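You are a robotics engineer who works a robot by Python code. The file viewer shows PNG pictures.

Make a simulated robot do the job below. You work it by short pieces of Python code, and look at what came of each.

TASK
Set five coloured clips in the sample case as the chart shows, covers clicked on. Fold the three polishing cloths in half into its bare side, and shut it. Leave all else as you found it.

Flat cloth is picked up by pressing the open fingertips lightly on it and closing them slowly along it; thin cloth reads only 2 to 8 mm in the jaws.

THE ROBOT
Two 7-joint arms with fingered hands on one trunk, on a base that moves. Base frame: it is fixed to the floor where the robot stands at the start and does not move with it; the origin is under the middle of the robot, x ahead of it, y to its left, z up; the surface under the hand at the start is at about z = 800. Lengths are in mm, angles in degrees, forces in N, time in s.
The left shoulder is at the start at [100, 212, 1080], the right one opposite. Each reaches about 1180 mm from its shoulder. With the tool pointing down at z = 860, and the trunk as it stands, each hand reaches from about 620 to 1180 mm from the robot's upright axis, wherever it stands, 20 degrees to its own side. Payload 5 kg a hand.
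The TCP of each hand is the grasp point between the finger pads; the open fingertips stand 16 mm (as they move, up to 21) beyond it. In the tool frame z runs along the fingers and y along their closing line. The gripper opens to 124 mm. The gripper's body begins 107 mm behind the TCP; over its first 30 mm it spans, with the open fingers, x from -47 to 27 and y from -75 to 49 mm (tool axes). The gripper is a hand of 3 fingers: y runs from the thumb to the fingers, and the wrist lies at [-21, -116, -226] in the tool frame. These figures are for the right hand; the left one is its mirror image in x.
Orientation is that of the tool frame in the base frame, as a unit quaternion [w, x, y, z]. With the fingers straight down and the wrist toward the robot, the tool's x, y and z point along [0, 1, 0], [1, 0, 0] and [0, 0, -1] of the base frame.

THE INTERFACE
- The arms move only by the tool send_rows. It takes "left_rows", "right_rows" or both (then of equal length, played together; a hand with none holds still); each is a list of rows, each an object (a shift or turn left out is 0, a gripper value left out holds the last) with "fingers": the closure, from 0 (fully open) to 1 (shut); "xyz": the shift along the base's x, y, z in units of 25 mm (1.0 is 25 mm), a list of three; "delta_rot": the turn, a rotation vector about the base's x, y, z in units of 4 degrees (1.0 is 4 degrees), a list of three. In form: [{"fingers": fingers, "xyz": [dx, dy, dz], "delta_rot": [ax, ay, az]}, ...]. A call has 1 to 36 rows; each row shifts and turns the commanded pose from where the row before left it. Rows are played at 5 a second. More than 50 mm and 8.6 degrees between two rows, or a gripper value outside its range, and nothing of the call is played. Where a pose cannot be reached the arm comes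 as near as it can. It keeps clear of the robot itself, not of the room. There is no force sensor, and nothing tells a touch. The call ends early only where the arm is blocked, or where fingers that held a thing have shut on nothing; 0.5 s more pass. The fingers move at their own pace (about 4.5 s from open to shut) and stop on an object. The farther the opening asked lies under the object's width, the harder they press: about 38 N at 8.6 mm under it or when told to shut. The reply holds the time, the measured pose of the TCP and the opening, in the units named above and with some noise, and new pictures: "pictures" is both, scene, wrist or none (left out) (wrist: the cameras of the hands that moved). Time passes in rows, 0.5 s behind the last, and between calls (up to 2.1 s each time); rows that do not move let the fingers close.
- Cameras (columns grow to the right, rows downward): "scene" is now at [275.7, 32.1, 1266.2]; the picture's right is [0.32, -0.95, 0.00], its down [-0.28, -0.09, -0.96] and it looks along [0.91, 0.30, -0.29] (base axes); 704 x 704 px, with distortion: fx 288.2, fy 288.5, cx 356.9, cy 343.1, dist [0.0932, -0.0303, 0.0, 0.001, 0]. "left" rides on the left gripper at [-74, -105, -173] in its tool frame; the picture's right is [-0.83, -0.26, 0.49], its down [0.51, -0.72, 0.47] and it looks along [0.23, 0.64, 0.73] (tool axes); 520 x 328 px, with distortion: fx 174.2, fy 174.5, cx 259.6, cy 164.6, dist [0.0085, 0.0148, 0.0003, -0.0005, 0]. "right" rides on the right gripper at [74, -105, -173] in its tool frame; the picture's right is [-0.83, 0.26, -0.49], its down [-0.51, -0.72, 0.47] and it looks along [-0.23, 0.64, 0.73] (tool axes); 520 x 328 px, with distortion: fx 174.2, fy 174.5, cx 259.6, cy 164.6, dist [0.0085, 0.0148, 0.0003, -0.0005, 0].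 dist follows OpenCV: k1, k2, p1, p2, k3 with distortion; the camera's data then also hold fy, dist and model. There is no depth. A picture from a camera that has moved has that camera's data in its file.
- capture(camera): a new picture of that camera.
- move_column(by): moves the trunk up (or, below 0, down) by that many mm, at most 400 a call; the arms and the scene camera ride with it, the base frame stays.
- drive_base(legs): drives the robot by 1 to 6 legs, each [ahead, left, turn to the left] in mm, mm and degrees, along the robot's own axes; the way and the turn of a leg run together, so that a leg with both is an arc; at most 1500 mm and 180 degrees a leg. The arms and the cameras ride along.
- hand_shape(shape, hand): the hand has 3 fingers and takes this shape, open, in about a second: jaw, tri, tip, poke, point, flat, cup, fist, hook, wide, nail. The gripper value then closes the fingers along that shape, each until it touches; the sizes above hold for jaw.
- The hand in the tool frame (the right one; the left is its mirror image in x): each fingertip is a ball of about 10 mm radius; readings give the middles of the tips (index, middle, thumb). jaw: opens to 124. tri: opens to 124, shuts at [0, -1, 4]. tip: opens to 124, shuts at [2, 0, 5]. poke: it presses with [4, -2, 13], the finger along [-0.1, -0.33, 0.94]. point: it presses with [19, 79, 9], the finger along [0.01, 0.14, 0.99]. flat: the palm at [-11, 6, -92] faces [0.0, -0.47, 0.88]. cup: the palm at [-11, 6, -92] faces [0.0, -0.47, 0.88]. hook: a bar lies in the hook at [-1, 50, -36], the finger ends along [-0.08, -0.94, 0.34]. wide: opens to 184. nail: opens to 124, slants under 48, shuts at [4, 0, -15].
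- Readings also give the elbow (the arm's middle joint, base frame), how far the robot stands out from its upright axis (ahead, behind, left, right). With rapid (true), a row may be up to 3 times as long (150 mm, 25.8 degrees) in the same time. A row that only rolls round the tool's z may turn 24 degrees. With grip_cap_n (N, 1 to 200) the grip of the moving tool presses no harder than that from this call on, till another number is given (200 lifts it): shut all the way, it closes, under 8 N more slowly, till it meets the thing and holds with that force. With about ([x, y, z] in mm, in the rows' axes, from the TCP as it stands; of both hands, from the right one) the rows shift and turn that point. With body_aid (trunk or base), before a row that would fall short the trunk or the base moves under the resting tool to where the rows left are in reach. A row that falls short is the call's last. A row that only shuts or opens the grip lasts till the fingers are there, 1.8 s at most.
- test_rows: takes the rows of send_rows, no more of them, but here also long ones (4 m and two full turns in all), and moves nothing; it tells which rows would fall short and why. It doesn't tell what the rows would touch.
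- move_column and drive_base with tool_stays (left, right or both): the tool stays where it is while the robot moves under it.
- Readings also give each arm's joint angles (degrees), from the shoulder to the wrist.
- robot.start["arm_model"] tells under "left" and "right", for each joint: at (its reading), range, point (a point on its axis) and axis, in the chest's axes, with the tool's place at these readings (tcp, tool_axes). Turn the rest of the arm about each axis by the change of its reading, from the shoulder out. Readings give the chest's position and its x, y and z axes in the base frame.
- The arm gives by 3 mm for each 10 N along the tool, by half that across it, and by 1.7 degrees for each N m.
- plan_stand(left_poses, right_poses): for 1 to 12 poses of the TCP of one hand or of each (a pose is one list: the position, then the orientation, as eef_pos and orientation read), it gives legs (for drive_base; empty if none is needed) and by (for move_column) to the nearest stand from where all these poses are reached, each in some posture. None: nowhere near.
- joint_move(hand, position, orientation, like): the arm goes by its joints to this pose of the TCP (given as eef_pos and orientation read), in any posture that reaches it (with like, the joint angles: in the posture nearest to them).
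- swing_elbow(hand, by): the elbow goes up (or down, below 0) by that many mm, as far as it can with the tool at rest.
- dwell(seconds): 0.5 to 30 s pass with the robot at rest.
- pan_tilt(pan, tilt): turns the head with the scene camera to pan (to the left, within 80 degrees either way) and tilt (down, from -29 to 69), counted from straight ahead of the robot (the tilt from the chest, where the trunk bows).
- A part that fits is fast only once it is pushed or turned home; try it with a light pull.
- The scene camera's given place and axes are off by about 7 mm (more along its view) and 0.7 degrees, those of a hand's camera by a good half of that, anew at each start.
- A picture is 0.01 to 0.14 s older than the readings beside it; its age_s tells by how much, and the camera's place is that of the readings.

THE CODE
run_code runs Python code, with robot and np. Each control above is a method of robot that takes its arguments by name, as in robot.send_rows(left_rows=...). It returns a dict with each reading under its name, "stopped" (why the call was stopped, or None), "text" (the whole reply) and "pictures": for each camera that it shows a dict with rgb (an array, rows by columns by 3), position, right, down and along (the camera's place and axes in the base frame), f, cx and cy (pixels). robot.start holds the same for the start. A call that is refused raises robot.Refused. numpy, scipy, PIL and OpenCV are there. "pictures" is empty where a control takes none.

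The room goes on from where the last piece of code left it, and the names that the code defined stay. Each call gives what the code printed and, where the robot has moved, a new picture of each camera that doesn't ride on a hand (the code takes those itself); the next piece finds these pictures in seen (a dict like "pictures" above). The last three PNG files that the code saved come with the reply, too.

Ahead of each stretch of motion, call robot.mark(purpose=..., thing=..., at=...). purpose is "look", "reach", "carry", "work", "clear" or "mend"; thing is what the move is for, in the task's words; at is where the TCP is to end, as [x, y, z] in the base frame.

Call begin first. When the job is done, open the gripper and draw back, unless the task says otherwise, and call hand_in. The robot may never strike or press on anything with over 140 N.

Request:
begin()

```text
The code runs in /workdir/runs/start0.
t: 0.0
left_eef_pos: [682.6, 425.4, 1134.6]
left_orientation: [0.0, 0.705, 0.709, 0.0]
left_grip_width: 123.9
left_shape: jaw
left_fingertips: [[-9.2, 70.7, 4.4], [16.1, 71.7, 5.3], [-0.4, -71.8, 2.0]]
left_joint angles: [120.8, 70.4, -45.8, 109.2, 78.5, -97.5, 32.9]
left_elbow: [286.1, 654.0, 1087.1]
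right_eef_pos: [820.2, -73.5, 1095.5]
right_orientation: [0.001, 0.707, 0.708, 0.0]
right_grip_width: 123.9
right_shape: jaw
right_fingertips: [[9.1, 71.6, 4.4], [-15.9, 71.3, 4.8], [-0.2, -71.2, 1.4]]
right_joint angles: [130.4, 32.9, -65.5, 97.6, 63.3, -97.9, 56.6]
right_elbow: [517.7, -444.1, 1124.0]
trunk travel left (down, up): [-269.0, 295.0]
robot x, y, heading: [0.1, 0.7, 0.0]
stands out: [920.0, 300.0, 740.0, 540.0]
chest position: [84.5, -0.1, 1092.0]
chest axes: [[0.8043, 0.0, -0.5943], [0.0, 1.0, 0.0], [0.5943, 0.0, 0.8043]]
head pan, tilt: [18.5, 16.9]
at 0 s; pictures: scene
```

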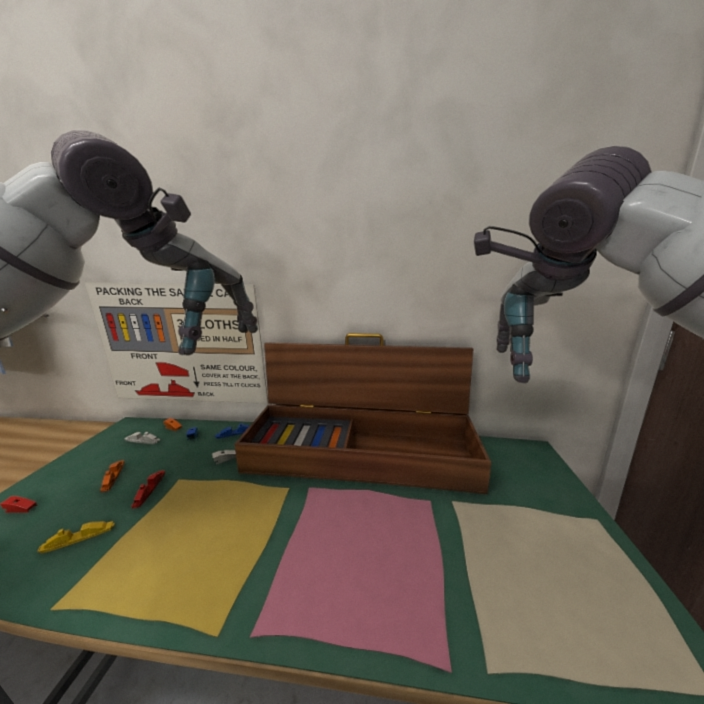

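```python
import json, numpy as np
from PIL import Image
print(robot.start.keys())
for k,v in robot.start.items():
    if k not in('pictures','text'): print(k,v)
print({k:{a:b for a,b in v.items() if a!='rgb'} for k,v in robot.start['pictures'].items()})
r=robot.capture(camera='left'); L0=r['pictures']['left']
r=robot.capture(camera='right'); R0=r['pictures']['right']
r=robot.capture(camera='scene'); S0=r['pictures']['scene']
print(r['text'])
Image.fromarray(L0['rgb']).resize((1040,656),Image.LANCZOS).save('l.png')
Image.fromarray(R0['rgb']).resize((1040,656),Image.LANCZOS).save('r.png')
Image.fromarray(S0['rgb']).crop((0,260,352,612)).resize((1408,1408),Image.LANCZOS).save('s.png')
```

```text
dict_keys(['stopped', 'text', 't', 'left_eef_pos', 'left_orientation', 'left_grip_width', 'left_shape', 'left_fingertips', 'left_joint angles', 'left_elbow', 'right_eef_pos', 'right_orientation', 'right_grip_width', 'right_shape', 'right_fingertips', 'right_joint angles', 'right_elbow', 'trunk travel left (down, up)', 'robot x, y, heading', 'stands out', 'chest position', 'chest axes', 'head pan, tilt', 'pictures', 'arm_model'])
stopped None
t 0.0
left_eef_pos [682.6, 425.4, 1134.6]
left_orientation [0.0, 0.705, 0.709, 0.0]
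left_grip_width 123.9
left_shape jaw
left_fingertips [[-9.2, 70.7, 4.4], [16.1, 71.7, 5.3], [-0.4, -71.8, 2.0]]
left_joint angles [120.8, 70.4, -45.8, 109.2, 78.5, -97.5, 32.9]
left_elbow [286.1, 654.0, 1087.1]
right_eef_pos [820.2, -73.5, 1095.5]
right_orientation [0.001, 0.707, 0.708, 0.0]
right_grip_width 123.9
right_shape jaw
right_fingertips [[9.1, 71.6, 4.4], [-15.9, 71.3, 4.8], [-0.2, -71.2, 1.4]]
right_joint angles [130.4, 32.9, -65.5, 97.6, 63.3, -97.9, 56.6]
right_elbow [517.7, -444.1, 1124.0]
trunk travel left (down, up) [-269.0, 295.0]
robot x, y, heading [0.1, 0.7, 0.0]
stands out [920.0, 300.0, 740.0, 540.0]
chest position [84.5, -0.1, 1092.0]
chest axes [[0.8043, 0.0, -0.5943], [0.0, 1.0, 0.0], [0.5943, 0.0, 0.8043]]
head pan, tilt [18.5, 16.9]
arm_model {'left': {'at': [120.83, 70.43, -45.75, 109.21, 78.46, -97.47, 32.91], 'range': [[-66.0, 170.0], [-23.0, 147.0], [-147.0, 147.0], [2.0, 144.0], [-164.0, 164.0], [-115.0, 115.0], [-172.0, 172.0]], 'point': [[20.0, 127.9, 0.0], [20.0, 211.7, 0.0], [61.3, 347.0, 24.6], [165.6, 653.9, 116.1], [194.2, 607.2, 251.2], [228.7, 446.1, 502.2], [281.4, 446.2, 486.6]], 'axis': [[0.0, -1.0, 0.0], [-0.5126, 0.0, 0.8587], [-0.2876, -0.9422, -0.1717], [0.9317, -0.2337, -0.2781], [-0.1149, 0.5365, -0.836], [-0.1513, -0.8412, -0.5191], [-0.9585, -0.0034, 0.2849]], 'slides': [False, False, False, False, False, False, False], 'tcp': [455.9, 425.4, 389.7], 'tool_axes': [[-0.0042, 1.0, -0.002], [0.8044, 0.0046, 0.594], [0.594, 0.0009, -0.8044]]}, 'right': {'at': [130.38, 32.95, -65.45, 97.6, 63.28, -97.93, 56.6], 'range': [[-66.0, 170.0], [-23.0, 147.0], [-147.0, 147.0], [2.0, 144.0], [-164.0, 164.0], [-115.0, 115.0], [-172.0, 172.0]], 'point': [[20.0, -128.0, 0.0], [20.0, -211.7, 0.0], [111.7, -289.8, 78.0], [329.7, -444.5, 283.0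], [356.0, -343.1, 384.4], [362.7, -94.3, 552.4], [415.4, -94.4, 536.8]], 'axis': [[0.0, -1.0, 0.0], [0.6479, 0.0, -0.7617], [0.6392, -0.5438, 0.5437], [-0.7615, -0.3486, 0.5465], [0.0221, 0.8286, 0.5594], [0.2363, -0.5481, 0.8024], [0.9591, -0.001, -0.2831]], 'slides': [False, False, False, False, False, False, False], 'tcp': [590.0, -73.4, 440.2], 'tool_axes': [[0.0001, 1.0, -0.003], [0.8033, 0.0017, 0.5956], [0.5956, -0.0025, -0.8033]]}}
{'scene': {'position': array([ 275.7,   32.1, 1266.2]), 'right': array([ 0.3172, -0.9484,  0.    ]), 'down': array([-0.276 , -0.0923, -0.9567]), 'along': array([ 0.9073,  0.3034, -0.291 ]), 'f': 288.2, 'cx': 356.9, 'cy': 343.1, 'fy': 288.5, 'dist': array([ 0.0932, -0.0303,  0.    ,  0.001 ,  0.    ]), 'model': 'radial', 'age_s': 0.033}, 'right': {'position': array([7.1520e+02, 1.2000e+00, 1.2686e+03]), 'right': array([ 0.2624, -0.8285,  0.4947]), 'down': array([-0.7193, -0.5097, -0.472 ]), 'along': array([ 0.6432, -0.232 , -0.7297]), 'f': 174.2, 'cx': 259.6, 'cy': 164.6, 'fy': 174.5, 'dist': array([ 0.0085,  0.0148,  0.0003, -0.0005,  0.    ]), 'model': 'radial', 'age_s': 0.026}, 'left': {'position': array([ 578.5,  350.9, 1308.1]), 'right': array([-0.2572, -0.8309, -0.4935]), 'down': array([-0.724 ,  0.5039, -0.471 ]), 'along': array([ 0.64  ,  0.2361, -0.7312]), 'f': 174.2, 'cx': 259.6, 'cy': 164.6, 'fy': 174.5, 'dist': array([ 0.0085,  0.0148,  0.0003, -0.0005,  0.    ]), 'model': 'radial', 'age_s': 0.044}}
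taken
at 0 s; pictures: l.png, r.png, s.png
```

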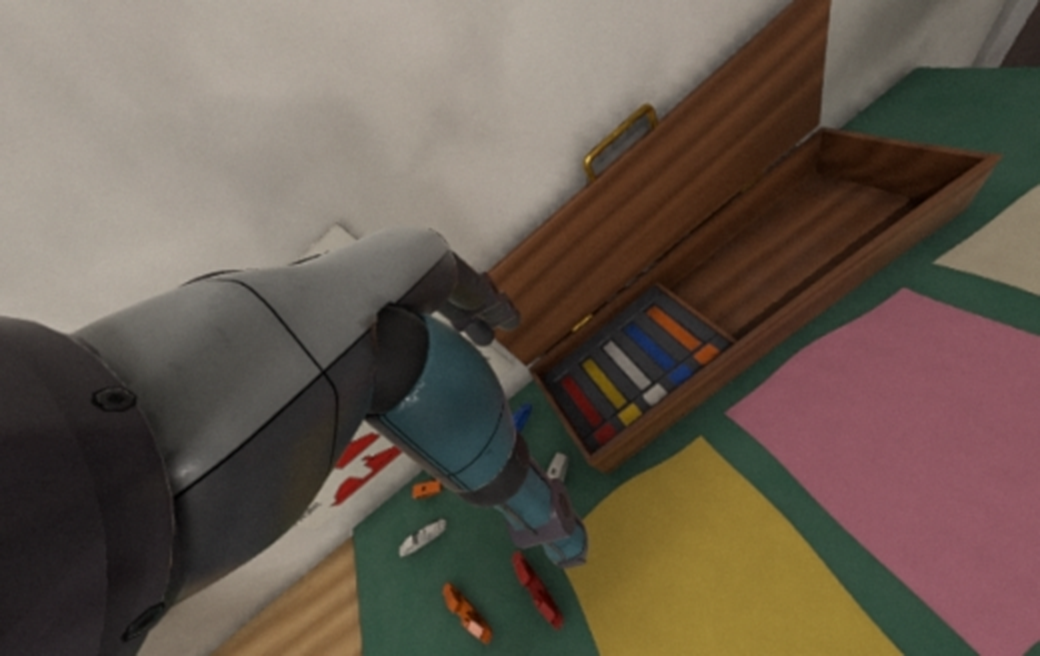

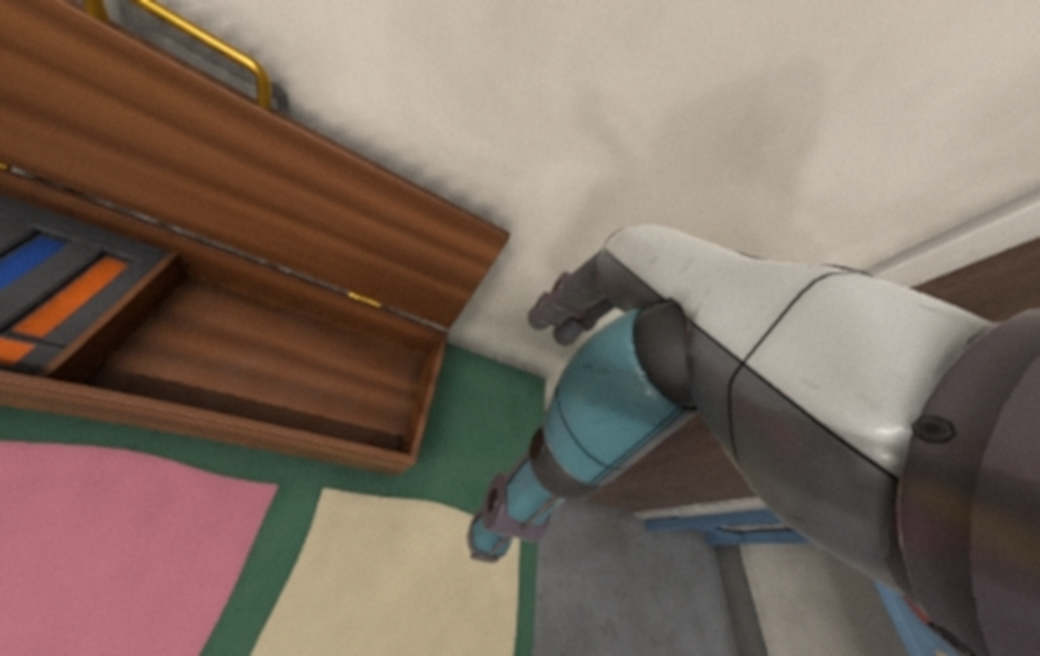

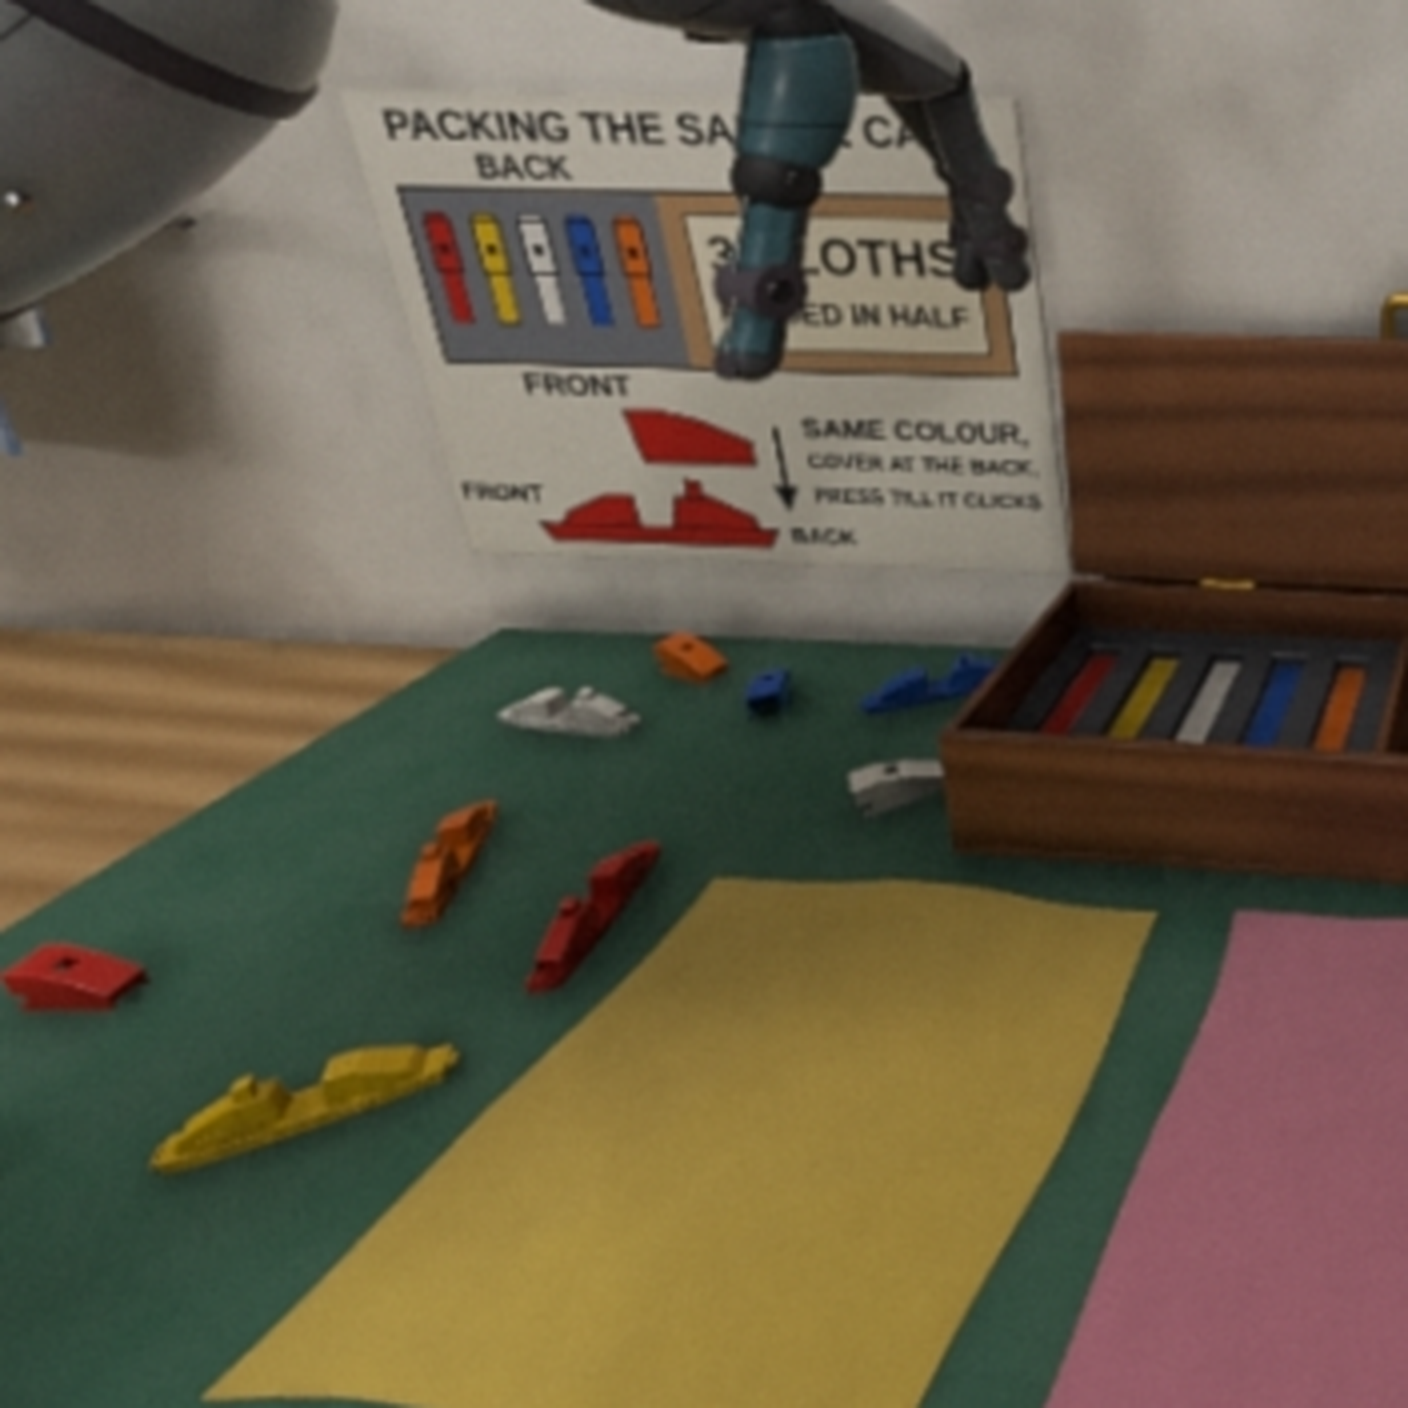

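```python
import cv2, time
from scipy.spatial.transform import Rotation as Rot
def KD(c): return np.array([[c['f'],0,c['cx']],[0,c['fy'],c['cy']],[0,0,1.]]), np.array(c['dist'],float)
def RM(c):
    R=np.array([c['right'],c['down'],c['along']],float)
    u,s,vt=np.linalg.svd(R); return u@vt
def proj(c,P):
    P=np.atleast_2d(np.array(P,float)); X=(P-c['position'])@RM(c).T
    K,D=KD(c); x=X[:,0]/X[:,2]; y=X[:,1]/X[:,2]; r2=x*x+y*y
    k=1+D[0]*r2+D[1]*r2*r2+D[4]*r2**3
    xd=x*k+2*D[2]*x*y+D[3]*(r2+2*x*x); yd=y*k+D[2]*(r2+2*y*y)+2*D[3]*x*y
    uv=np.stack([K[0,0]*xd+K[0,2],K[1,1]*yd+K[1,2]],1)
    uv[(X[:,2]<=1)|(r2>3.6)]=-1e4
    return uv
def ray(c,u,v):
    K,D=KD(c); p=cv2.undistortPointsIter(np.array([[[u,v]]],float),K,D,None,None,(3,100,1e-9))[0,0]
    d=RM(c).T@np.array([p[0],p[1],1]); return d/np.linalg.norm(d)
def hit(c,u,v,z):
    d=ray(c,u,v); o=np.array(c['position'],float); return o+d*(z-o[2])/d[2]
def tri(obs):
    A=np.zeros((3,3));b=np.zeros(3)
    for c,u,v in obs:
        d=ray(c,u,v);M=np.eye(3)-np.outer(d,d);A+=M;b+=M@c['position']
    p=np.linalg.solve(A,b)
    return p.round(1),[ (proj(c,p)[0]-[u,v]).round(1).tolist() for c,u,v in obs]
def ortho(c,x0,x1,y0,y1,z,s=2,grid=50,name=None):
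    H=int((x1-x0)*s);W=int((y1-y0)*s)
    X,Y=np.meshgrid(x1-(np.arange(H)+.5)/s,y1-(np.arange(W)+.5)/s,indexing='ij')
    uv=proj(c,np.stack([X.ravel(),Y.ravel(),np.full(X.size,z)],1)).astype(np.float32)
    im=cv2.remap(c['rgb'],uv[:,0].reshape(H,W),uv[:,1].reshape(H,W),cv2.INTER_CUBIC)
    im=np.ascontiguousarray(im)
    if grid:
        ov=im.copy()
        for x in range(int(np.ceil(x0/grid))*grid,int(x1)+1,grid):
            r=int((x1-x)*s);cv2.line(ov,(0,r),(W,r),(255,255,255),1);cv2.putText(im,str(x),(2,r-2),0,0.4,(255,255,255),1);cv2.putText(ov,str(x),(2,r-2),0,0.4,(255,255,255),1)
        for y in range(int(np.ceil(y0/grid))*grid,int(y1)+1,grid):
            q=int((y1-y)*s);cv2.line(ov,(q,0),(q,H),(255,255,255),1);cv2.putText(im,str(y),(q+2,12),0,0.4,(255,255,255),1);cv2.putText(ov,str(y),(q+2,12),0,0.4,(255,255,255),1)
        im=cv2.addWeighted(im,.75,ov,.25,0)
    if name: Image.fromarray(im).save(name)
    return im
def crop(c,u0,v0,u1,v1,s,name=None,tick=10,gain=1.0):
    im=np.array(Image.fromarray(c['rgb']).crop((u0,v0,u1,v1)).resize(((u1-u0)*s,(v1-v0)*s),Image.BICUBIC))
    if gain!=1: im=np.clip(255*(im/255.)**(1/gain),0,255).astype(np.uint8)
    if tick:
        for u in range(int(np.ceil(u0/tick))*tick,u1,tick):
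            q=int((u-u0+.5)*s);cv2.line(im,(q,0),(q,6),(255,255,255),1);cv2.putText(im,str(u),(q-10,18),0,0.35,(255,255,255),1)
        for v in range(int(np.ceil(v0/tick))*tick,v1,tick):
            q=int((v-v0+.5)*s);cv2.line(im,(0,q),(6,q),(255,255,255),1);cv2.putText(im,str(v),(8,q+4),0,0.35,(255,255,255),1)
    if name: Image.fromarray(im).save(name)
    return im
def avg(cam,n=6):
    cs=[robot.capture(camera=cam)['pictures'][cam] for i in range(n)]
    c=dict(cs[-1]); c['rgb']=np.mean([x['rgb'].astype(float) for x in cs],0).round().astype(np.uint8)
    for k in('position','right','down','along'): c[k]=np.mean([x[k] for x in cs],0)
    return c
S0=avg('scene');L0=avg('left');R0=avg('right')
robot.mark(purpose='look',thing='clips and covers',at=[682.6,425.4,1134.6])
r=robot.pan_tilt(pan=42,tilt=35)
print(r['text'])
S1=avg('scene')
ortho(S1,350,1200,-100,1100,800,s=1.2,name='o1.png')
ortho(S0,350,1200,-350,850,800,s=1.2,name='o0.png')
```

```text
t: 1.3
left_eef_pos: [682.6, 425.4, 1134.6]
left_orientation: [0.0, 0.705, 0.709, 0.0]
left_grip_width: 123.9
left_shape: jaw
left_fingertips: [[-9.2, 70.7, 4.4], [16.1, 71.7, 5.3], [-0.4, -71.8, 2.0]]
left_joint angles: [120.8, 70.4, -45.8, 109.2, 78.5, -97.5, 32.9]
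left_elbow: [286.1, 654.0, 1087.1]
right_eef_pos: [820.2, -73.5, 1095.5]
right_orientation: [0.001, 0.707, 0.708, 0.0]
right_grip_width: 123.9
right_shape: jaw
right_fingertips: [[9.1, 71.6, 4.4], [-15.9, 71.3, 4.8], [-0.2, -71.2, 1.4]]
right_joint angles: [130.4, 32.9, -65.5, 97.6, 63.3, -97.9, 56.6]
right_elbow: [517.7, -444.1, 1124.0]
trunk travel left (down, up): [-269.0, 295.0]
robot x, y, heading: [0.1, 0.7, 0.0]
stands out: [920.0, 300.0, 740.0, 540.0]
chest position: [84.4, -0.1, 1092.0]
chest axes: [[0.8043, 0.0, -0.5942], [0.0, 1.0, 0.0], [0.5942, 0.0, 0.8043]]
head pan, tilt: [42.0, 35.0]
at 1 s; pictures: scene, o1.png, o0.png
```

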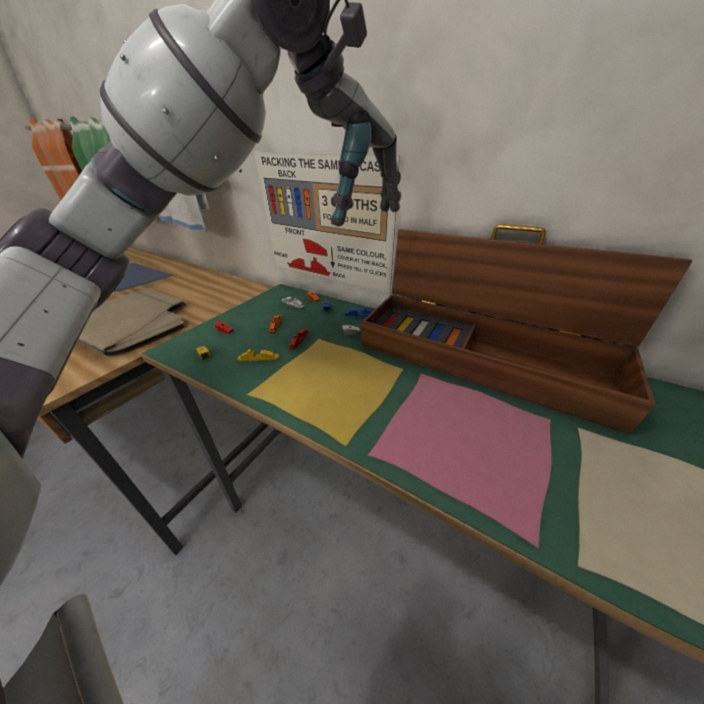

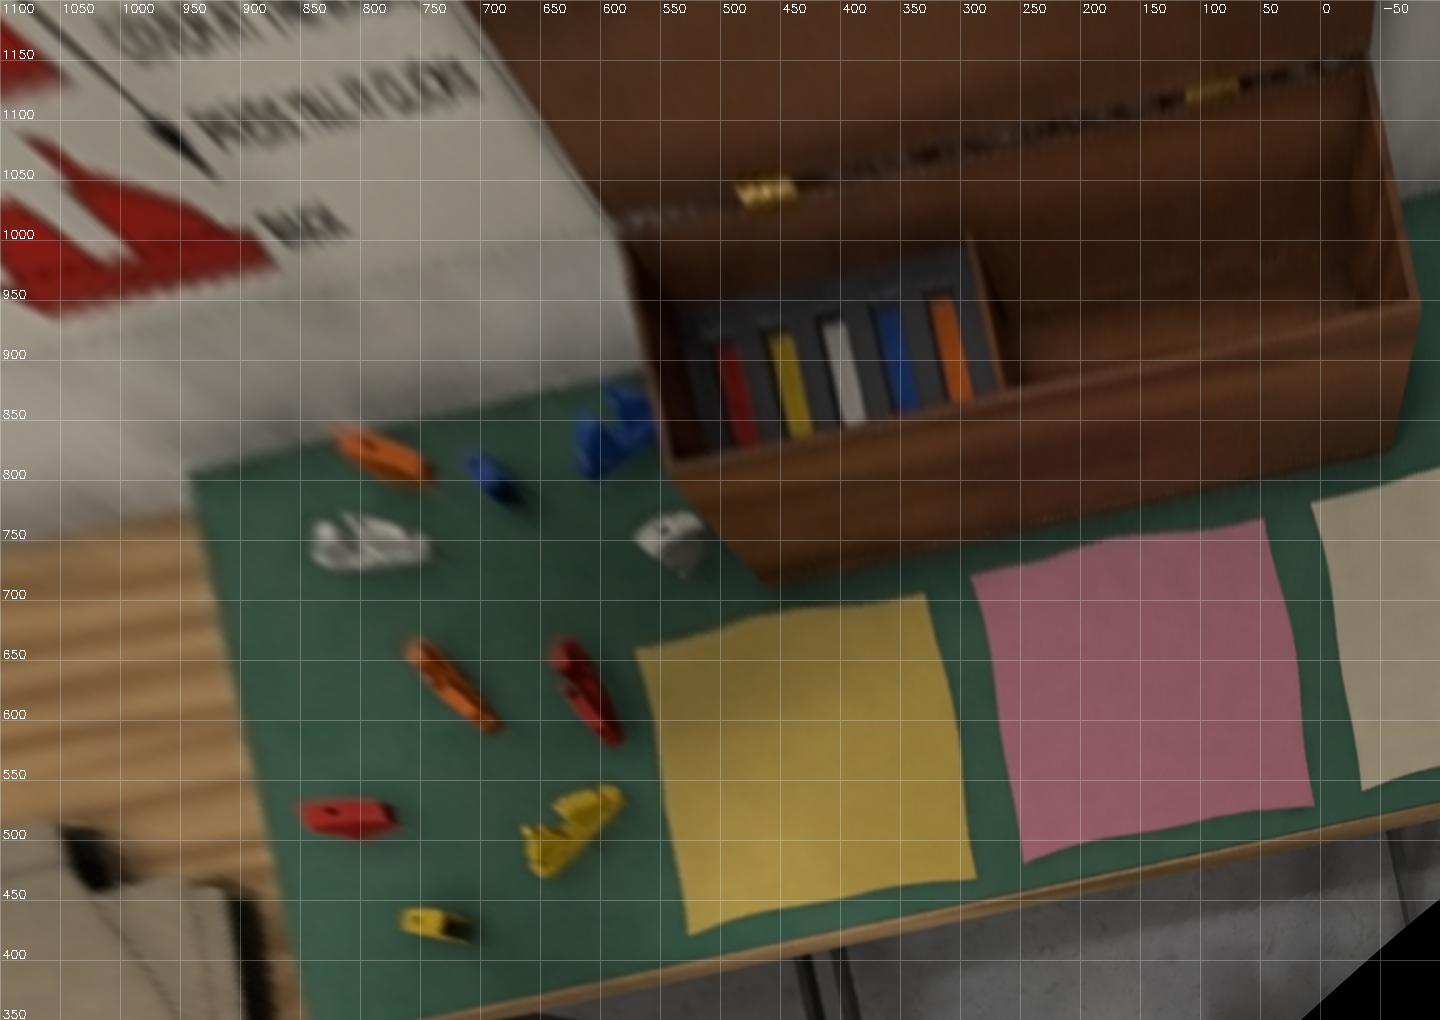

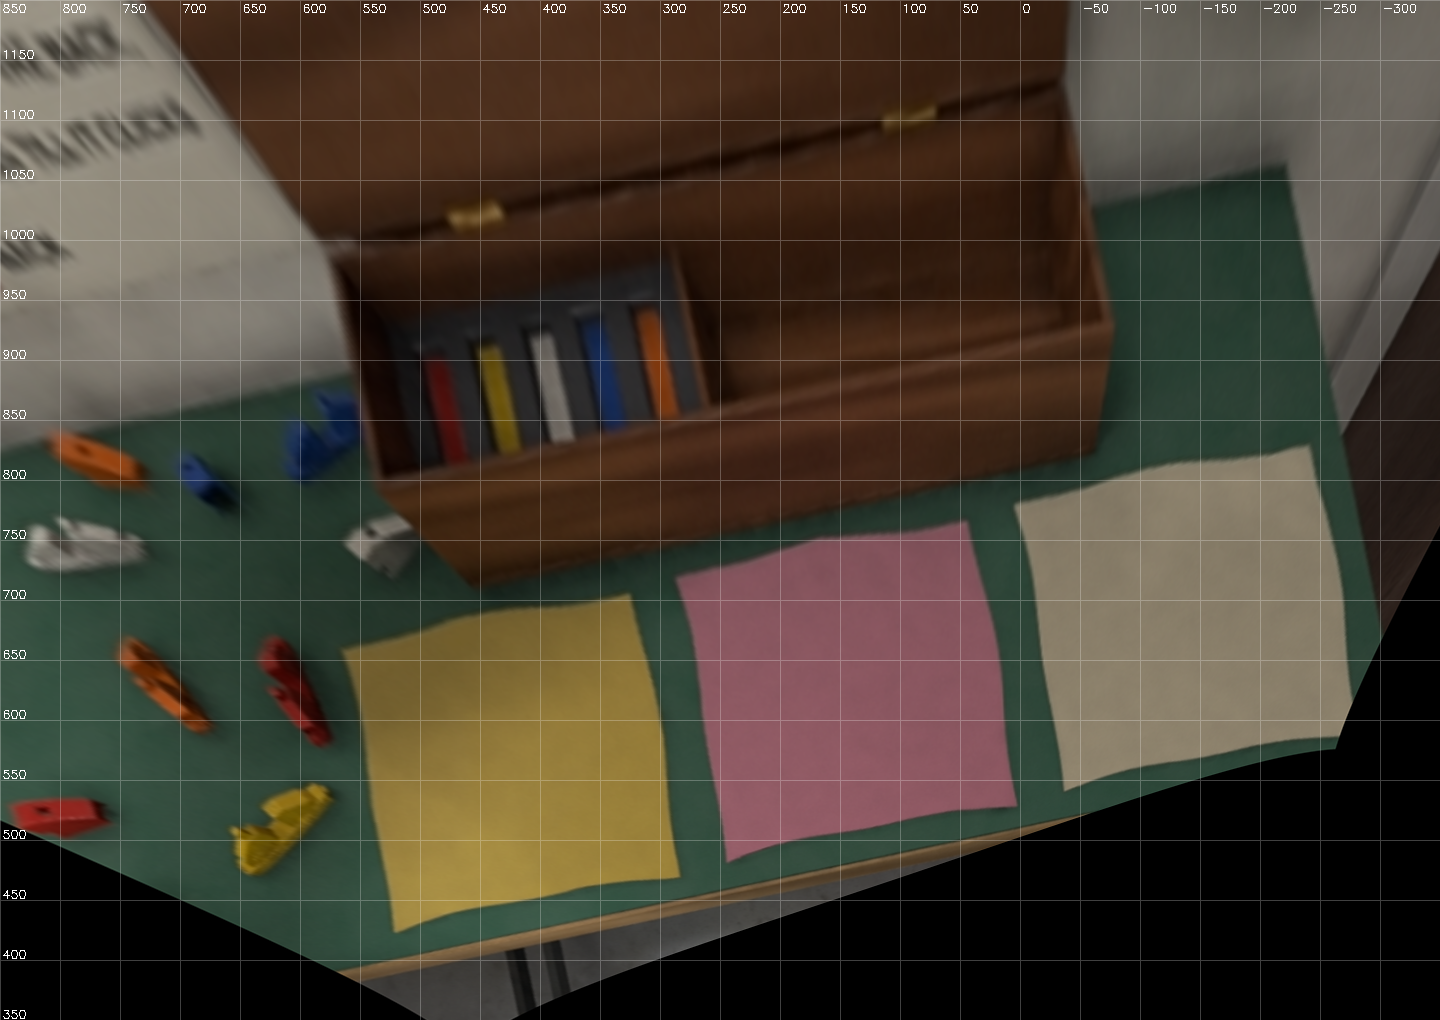

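```python
crop(S1,180,280,380,380,7,'a.png',gain=1.3)
crop(S1,245,145,405,295,8,'b.png')
crop(L0,190,120,400,328,6,'c.png',gain=1.4)
```

```text
at 1 s; pictures: a.png, b.png, c.png
```

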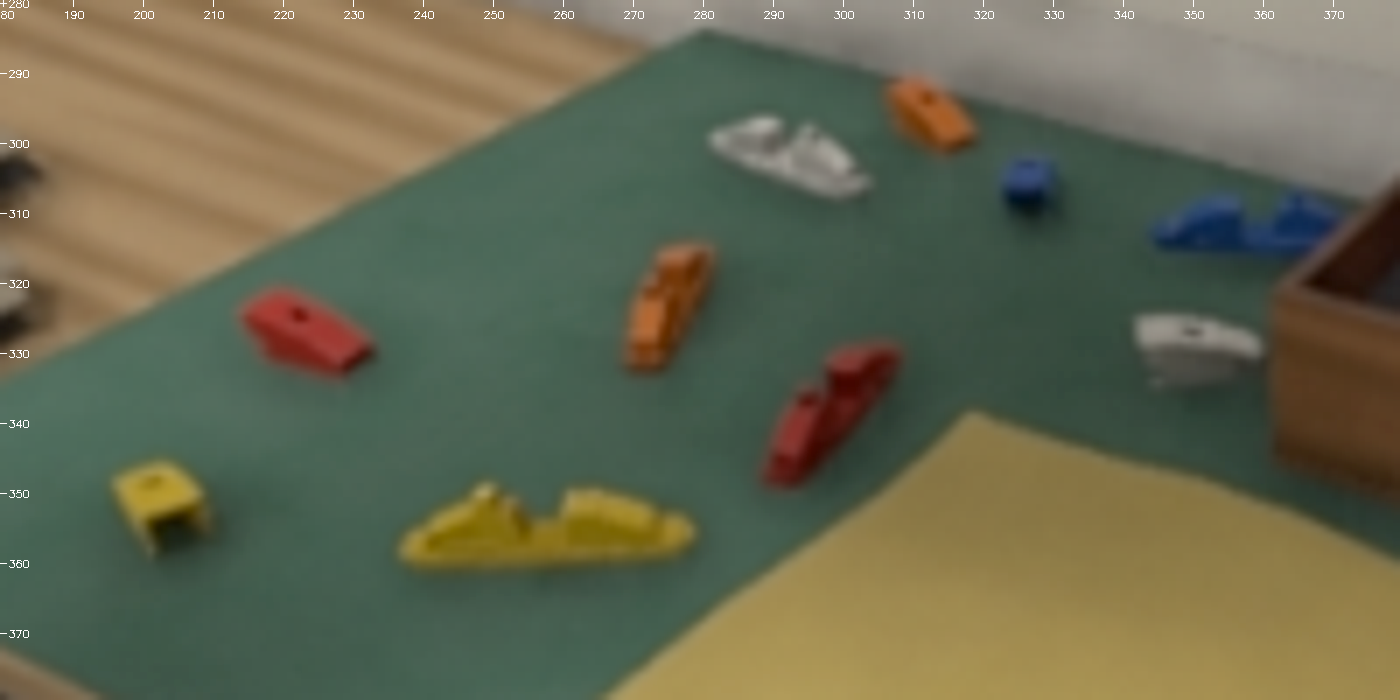

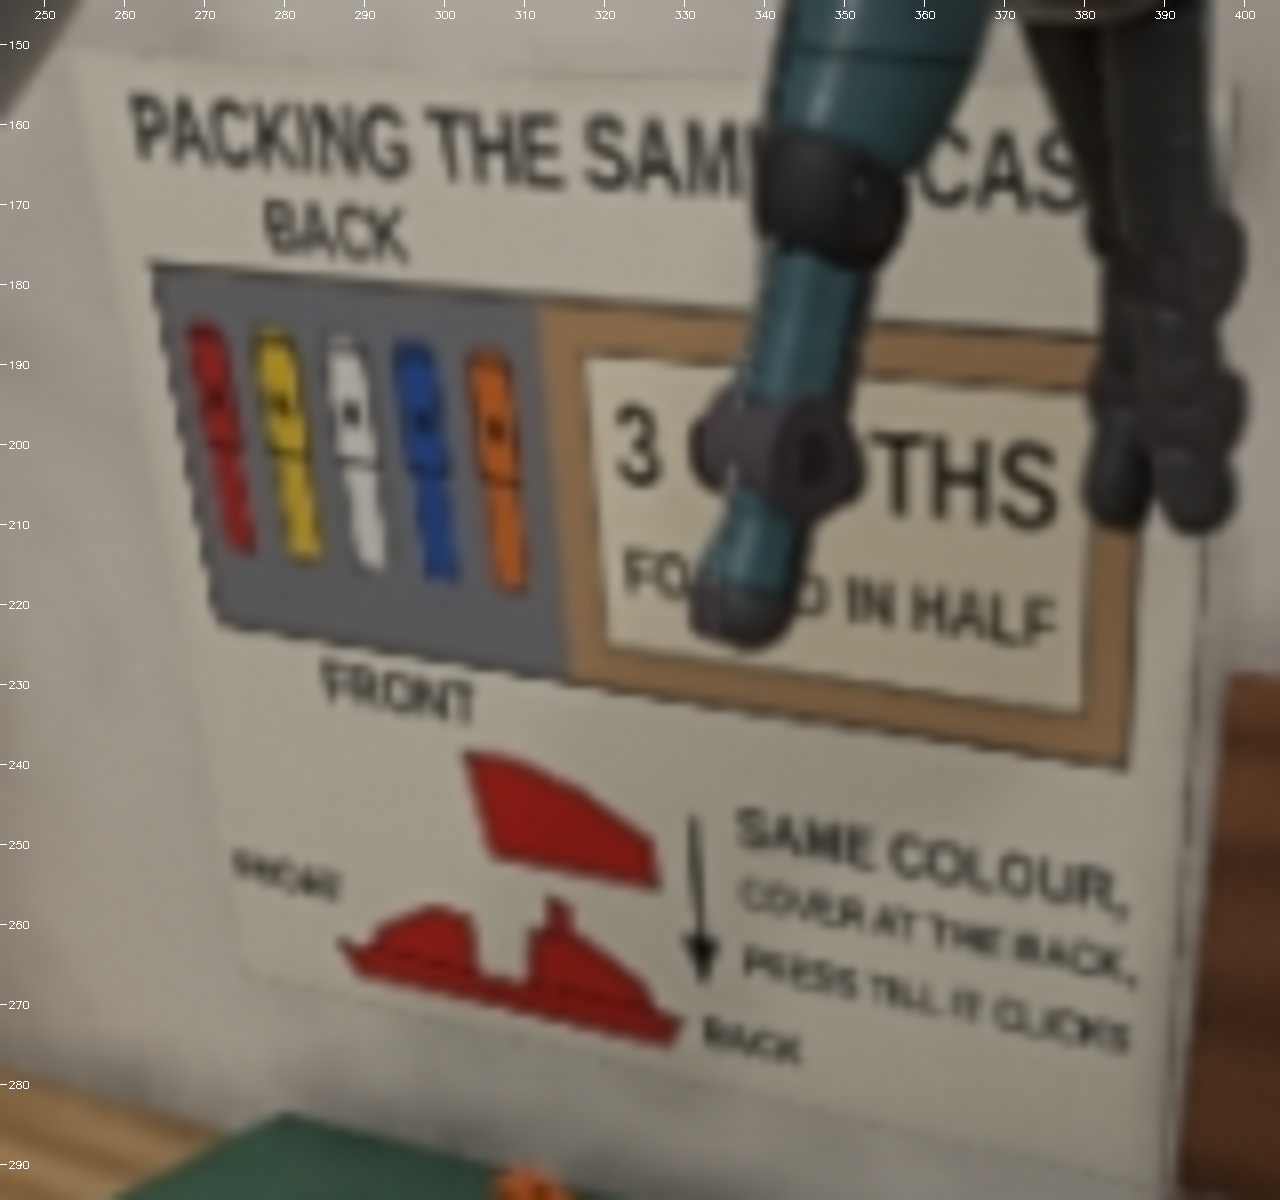

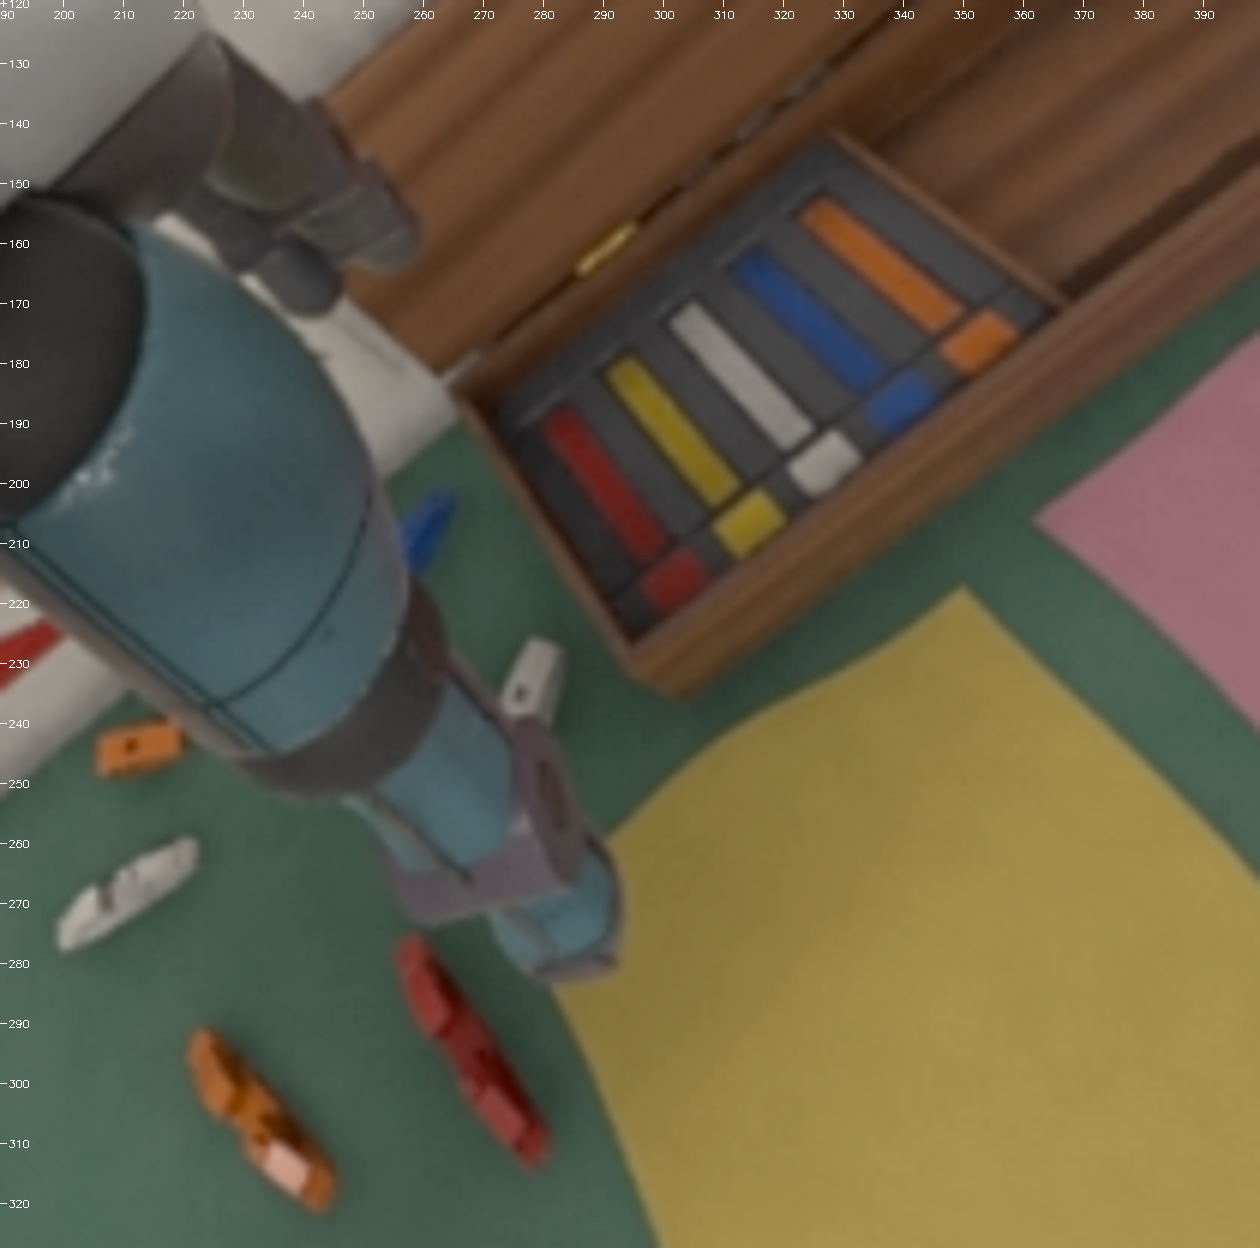

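```python
crop(S0,225,325,505,525,5,'a.png',gain=1.5)
crop(L0,330,0,520,190,7,'b.png',gain=1.5)
crop(R0,0,0,280,270,5,'c.png',gain=1.5)
```

```text
at 1 s; pictures: a.png, b.png, c.png
```

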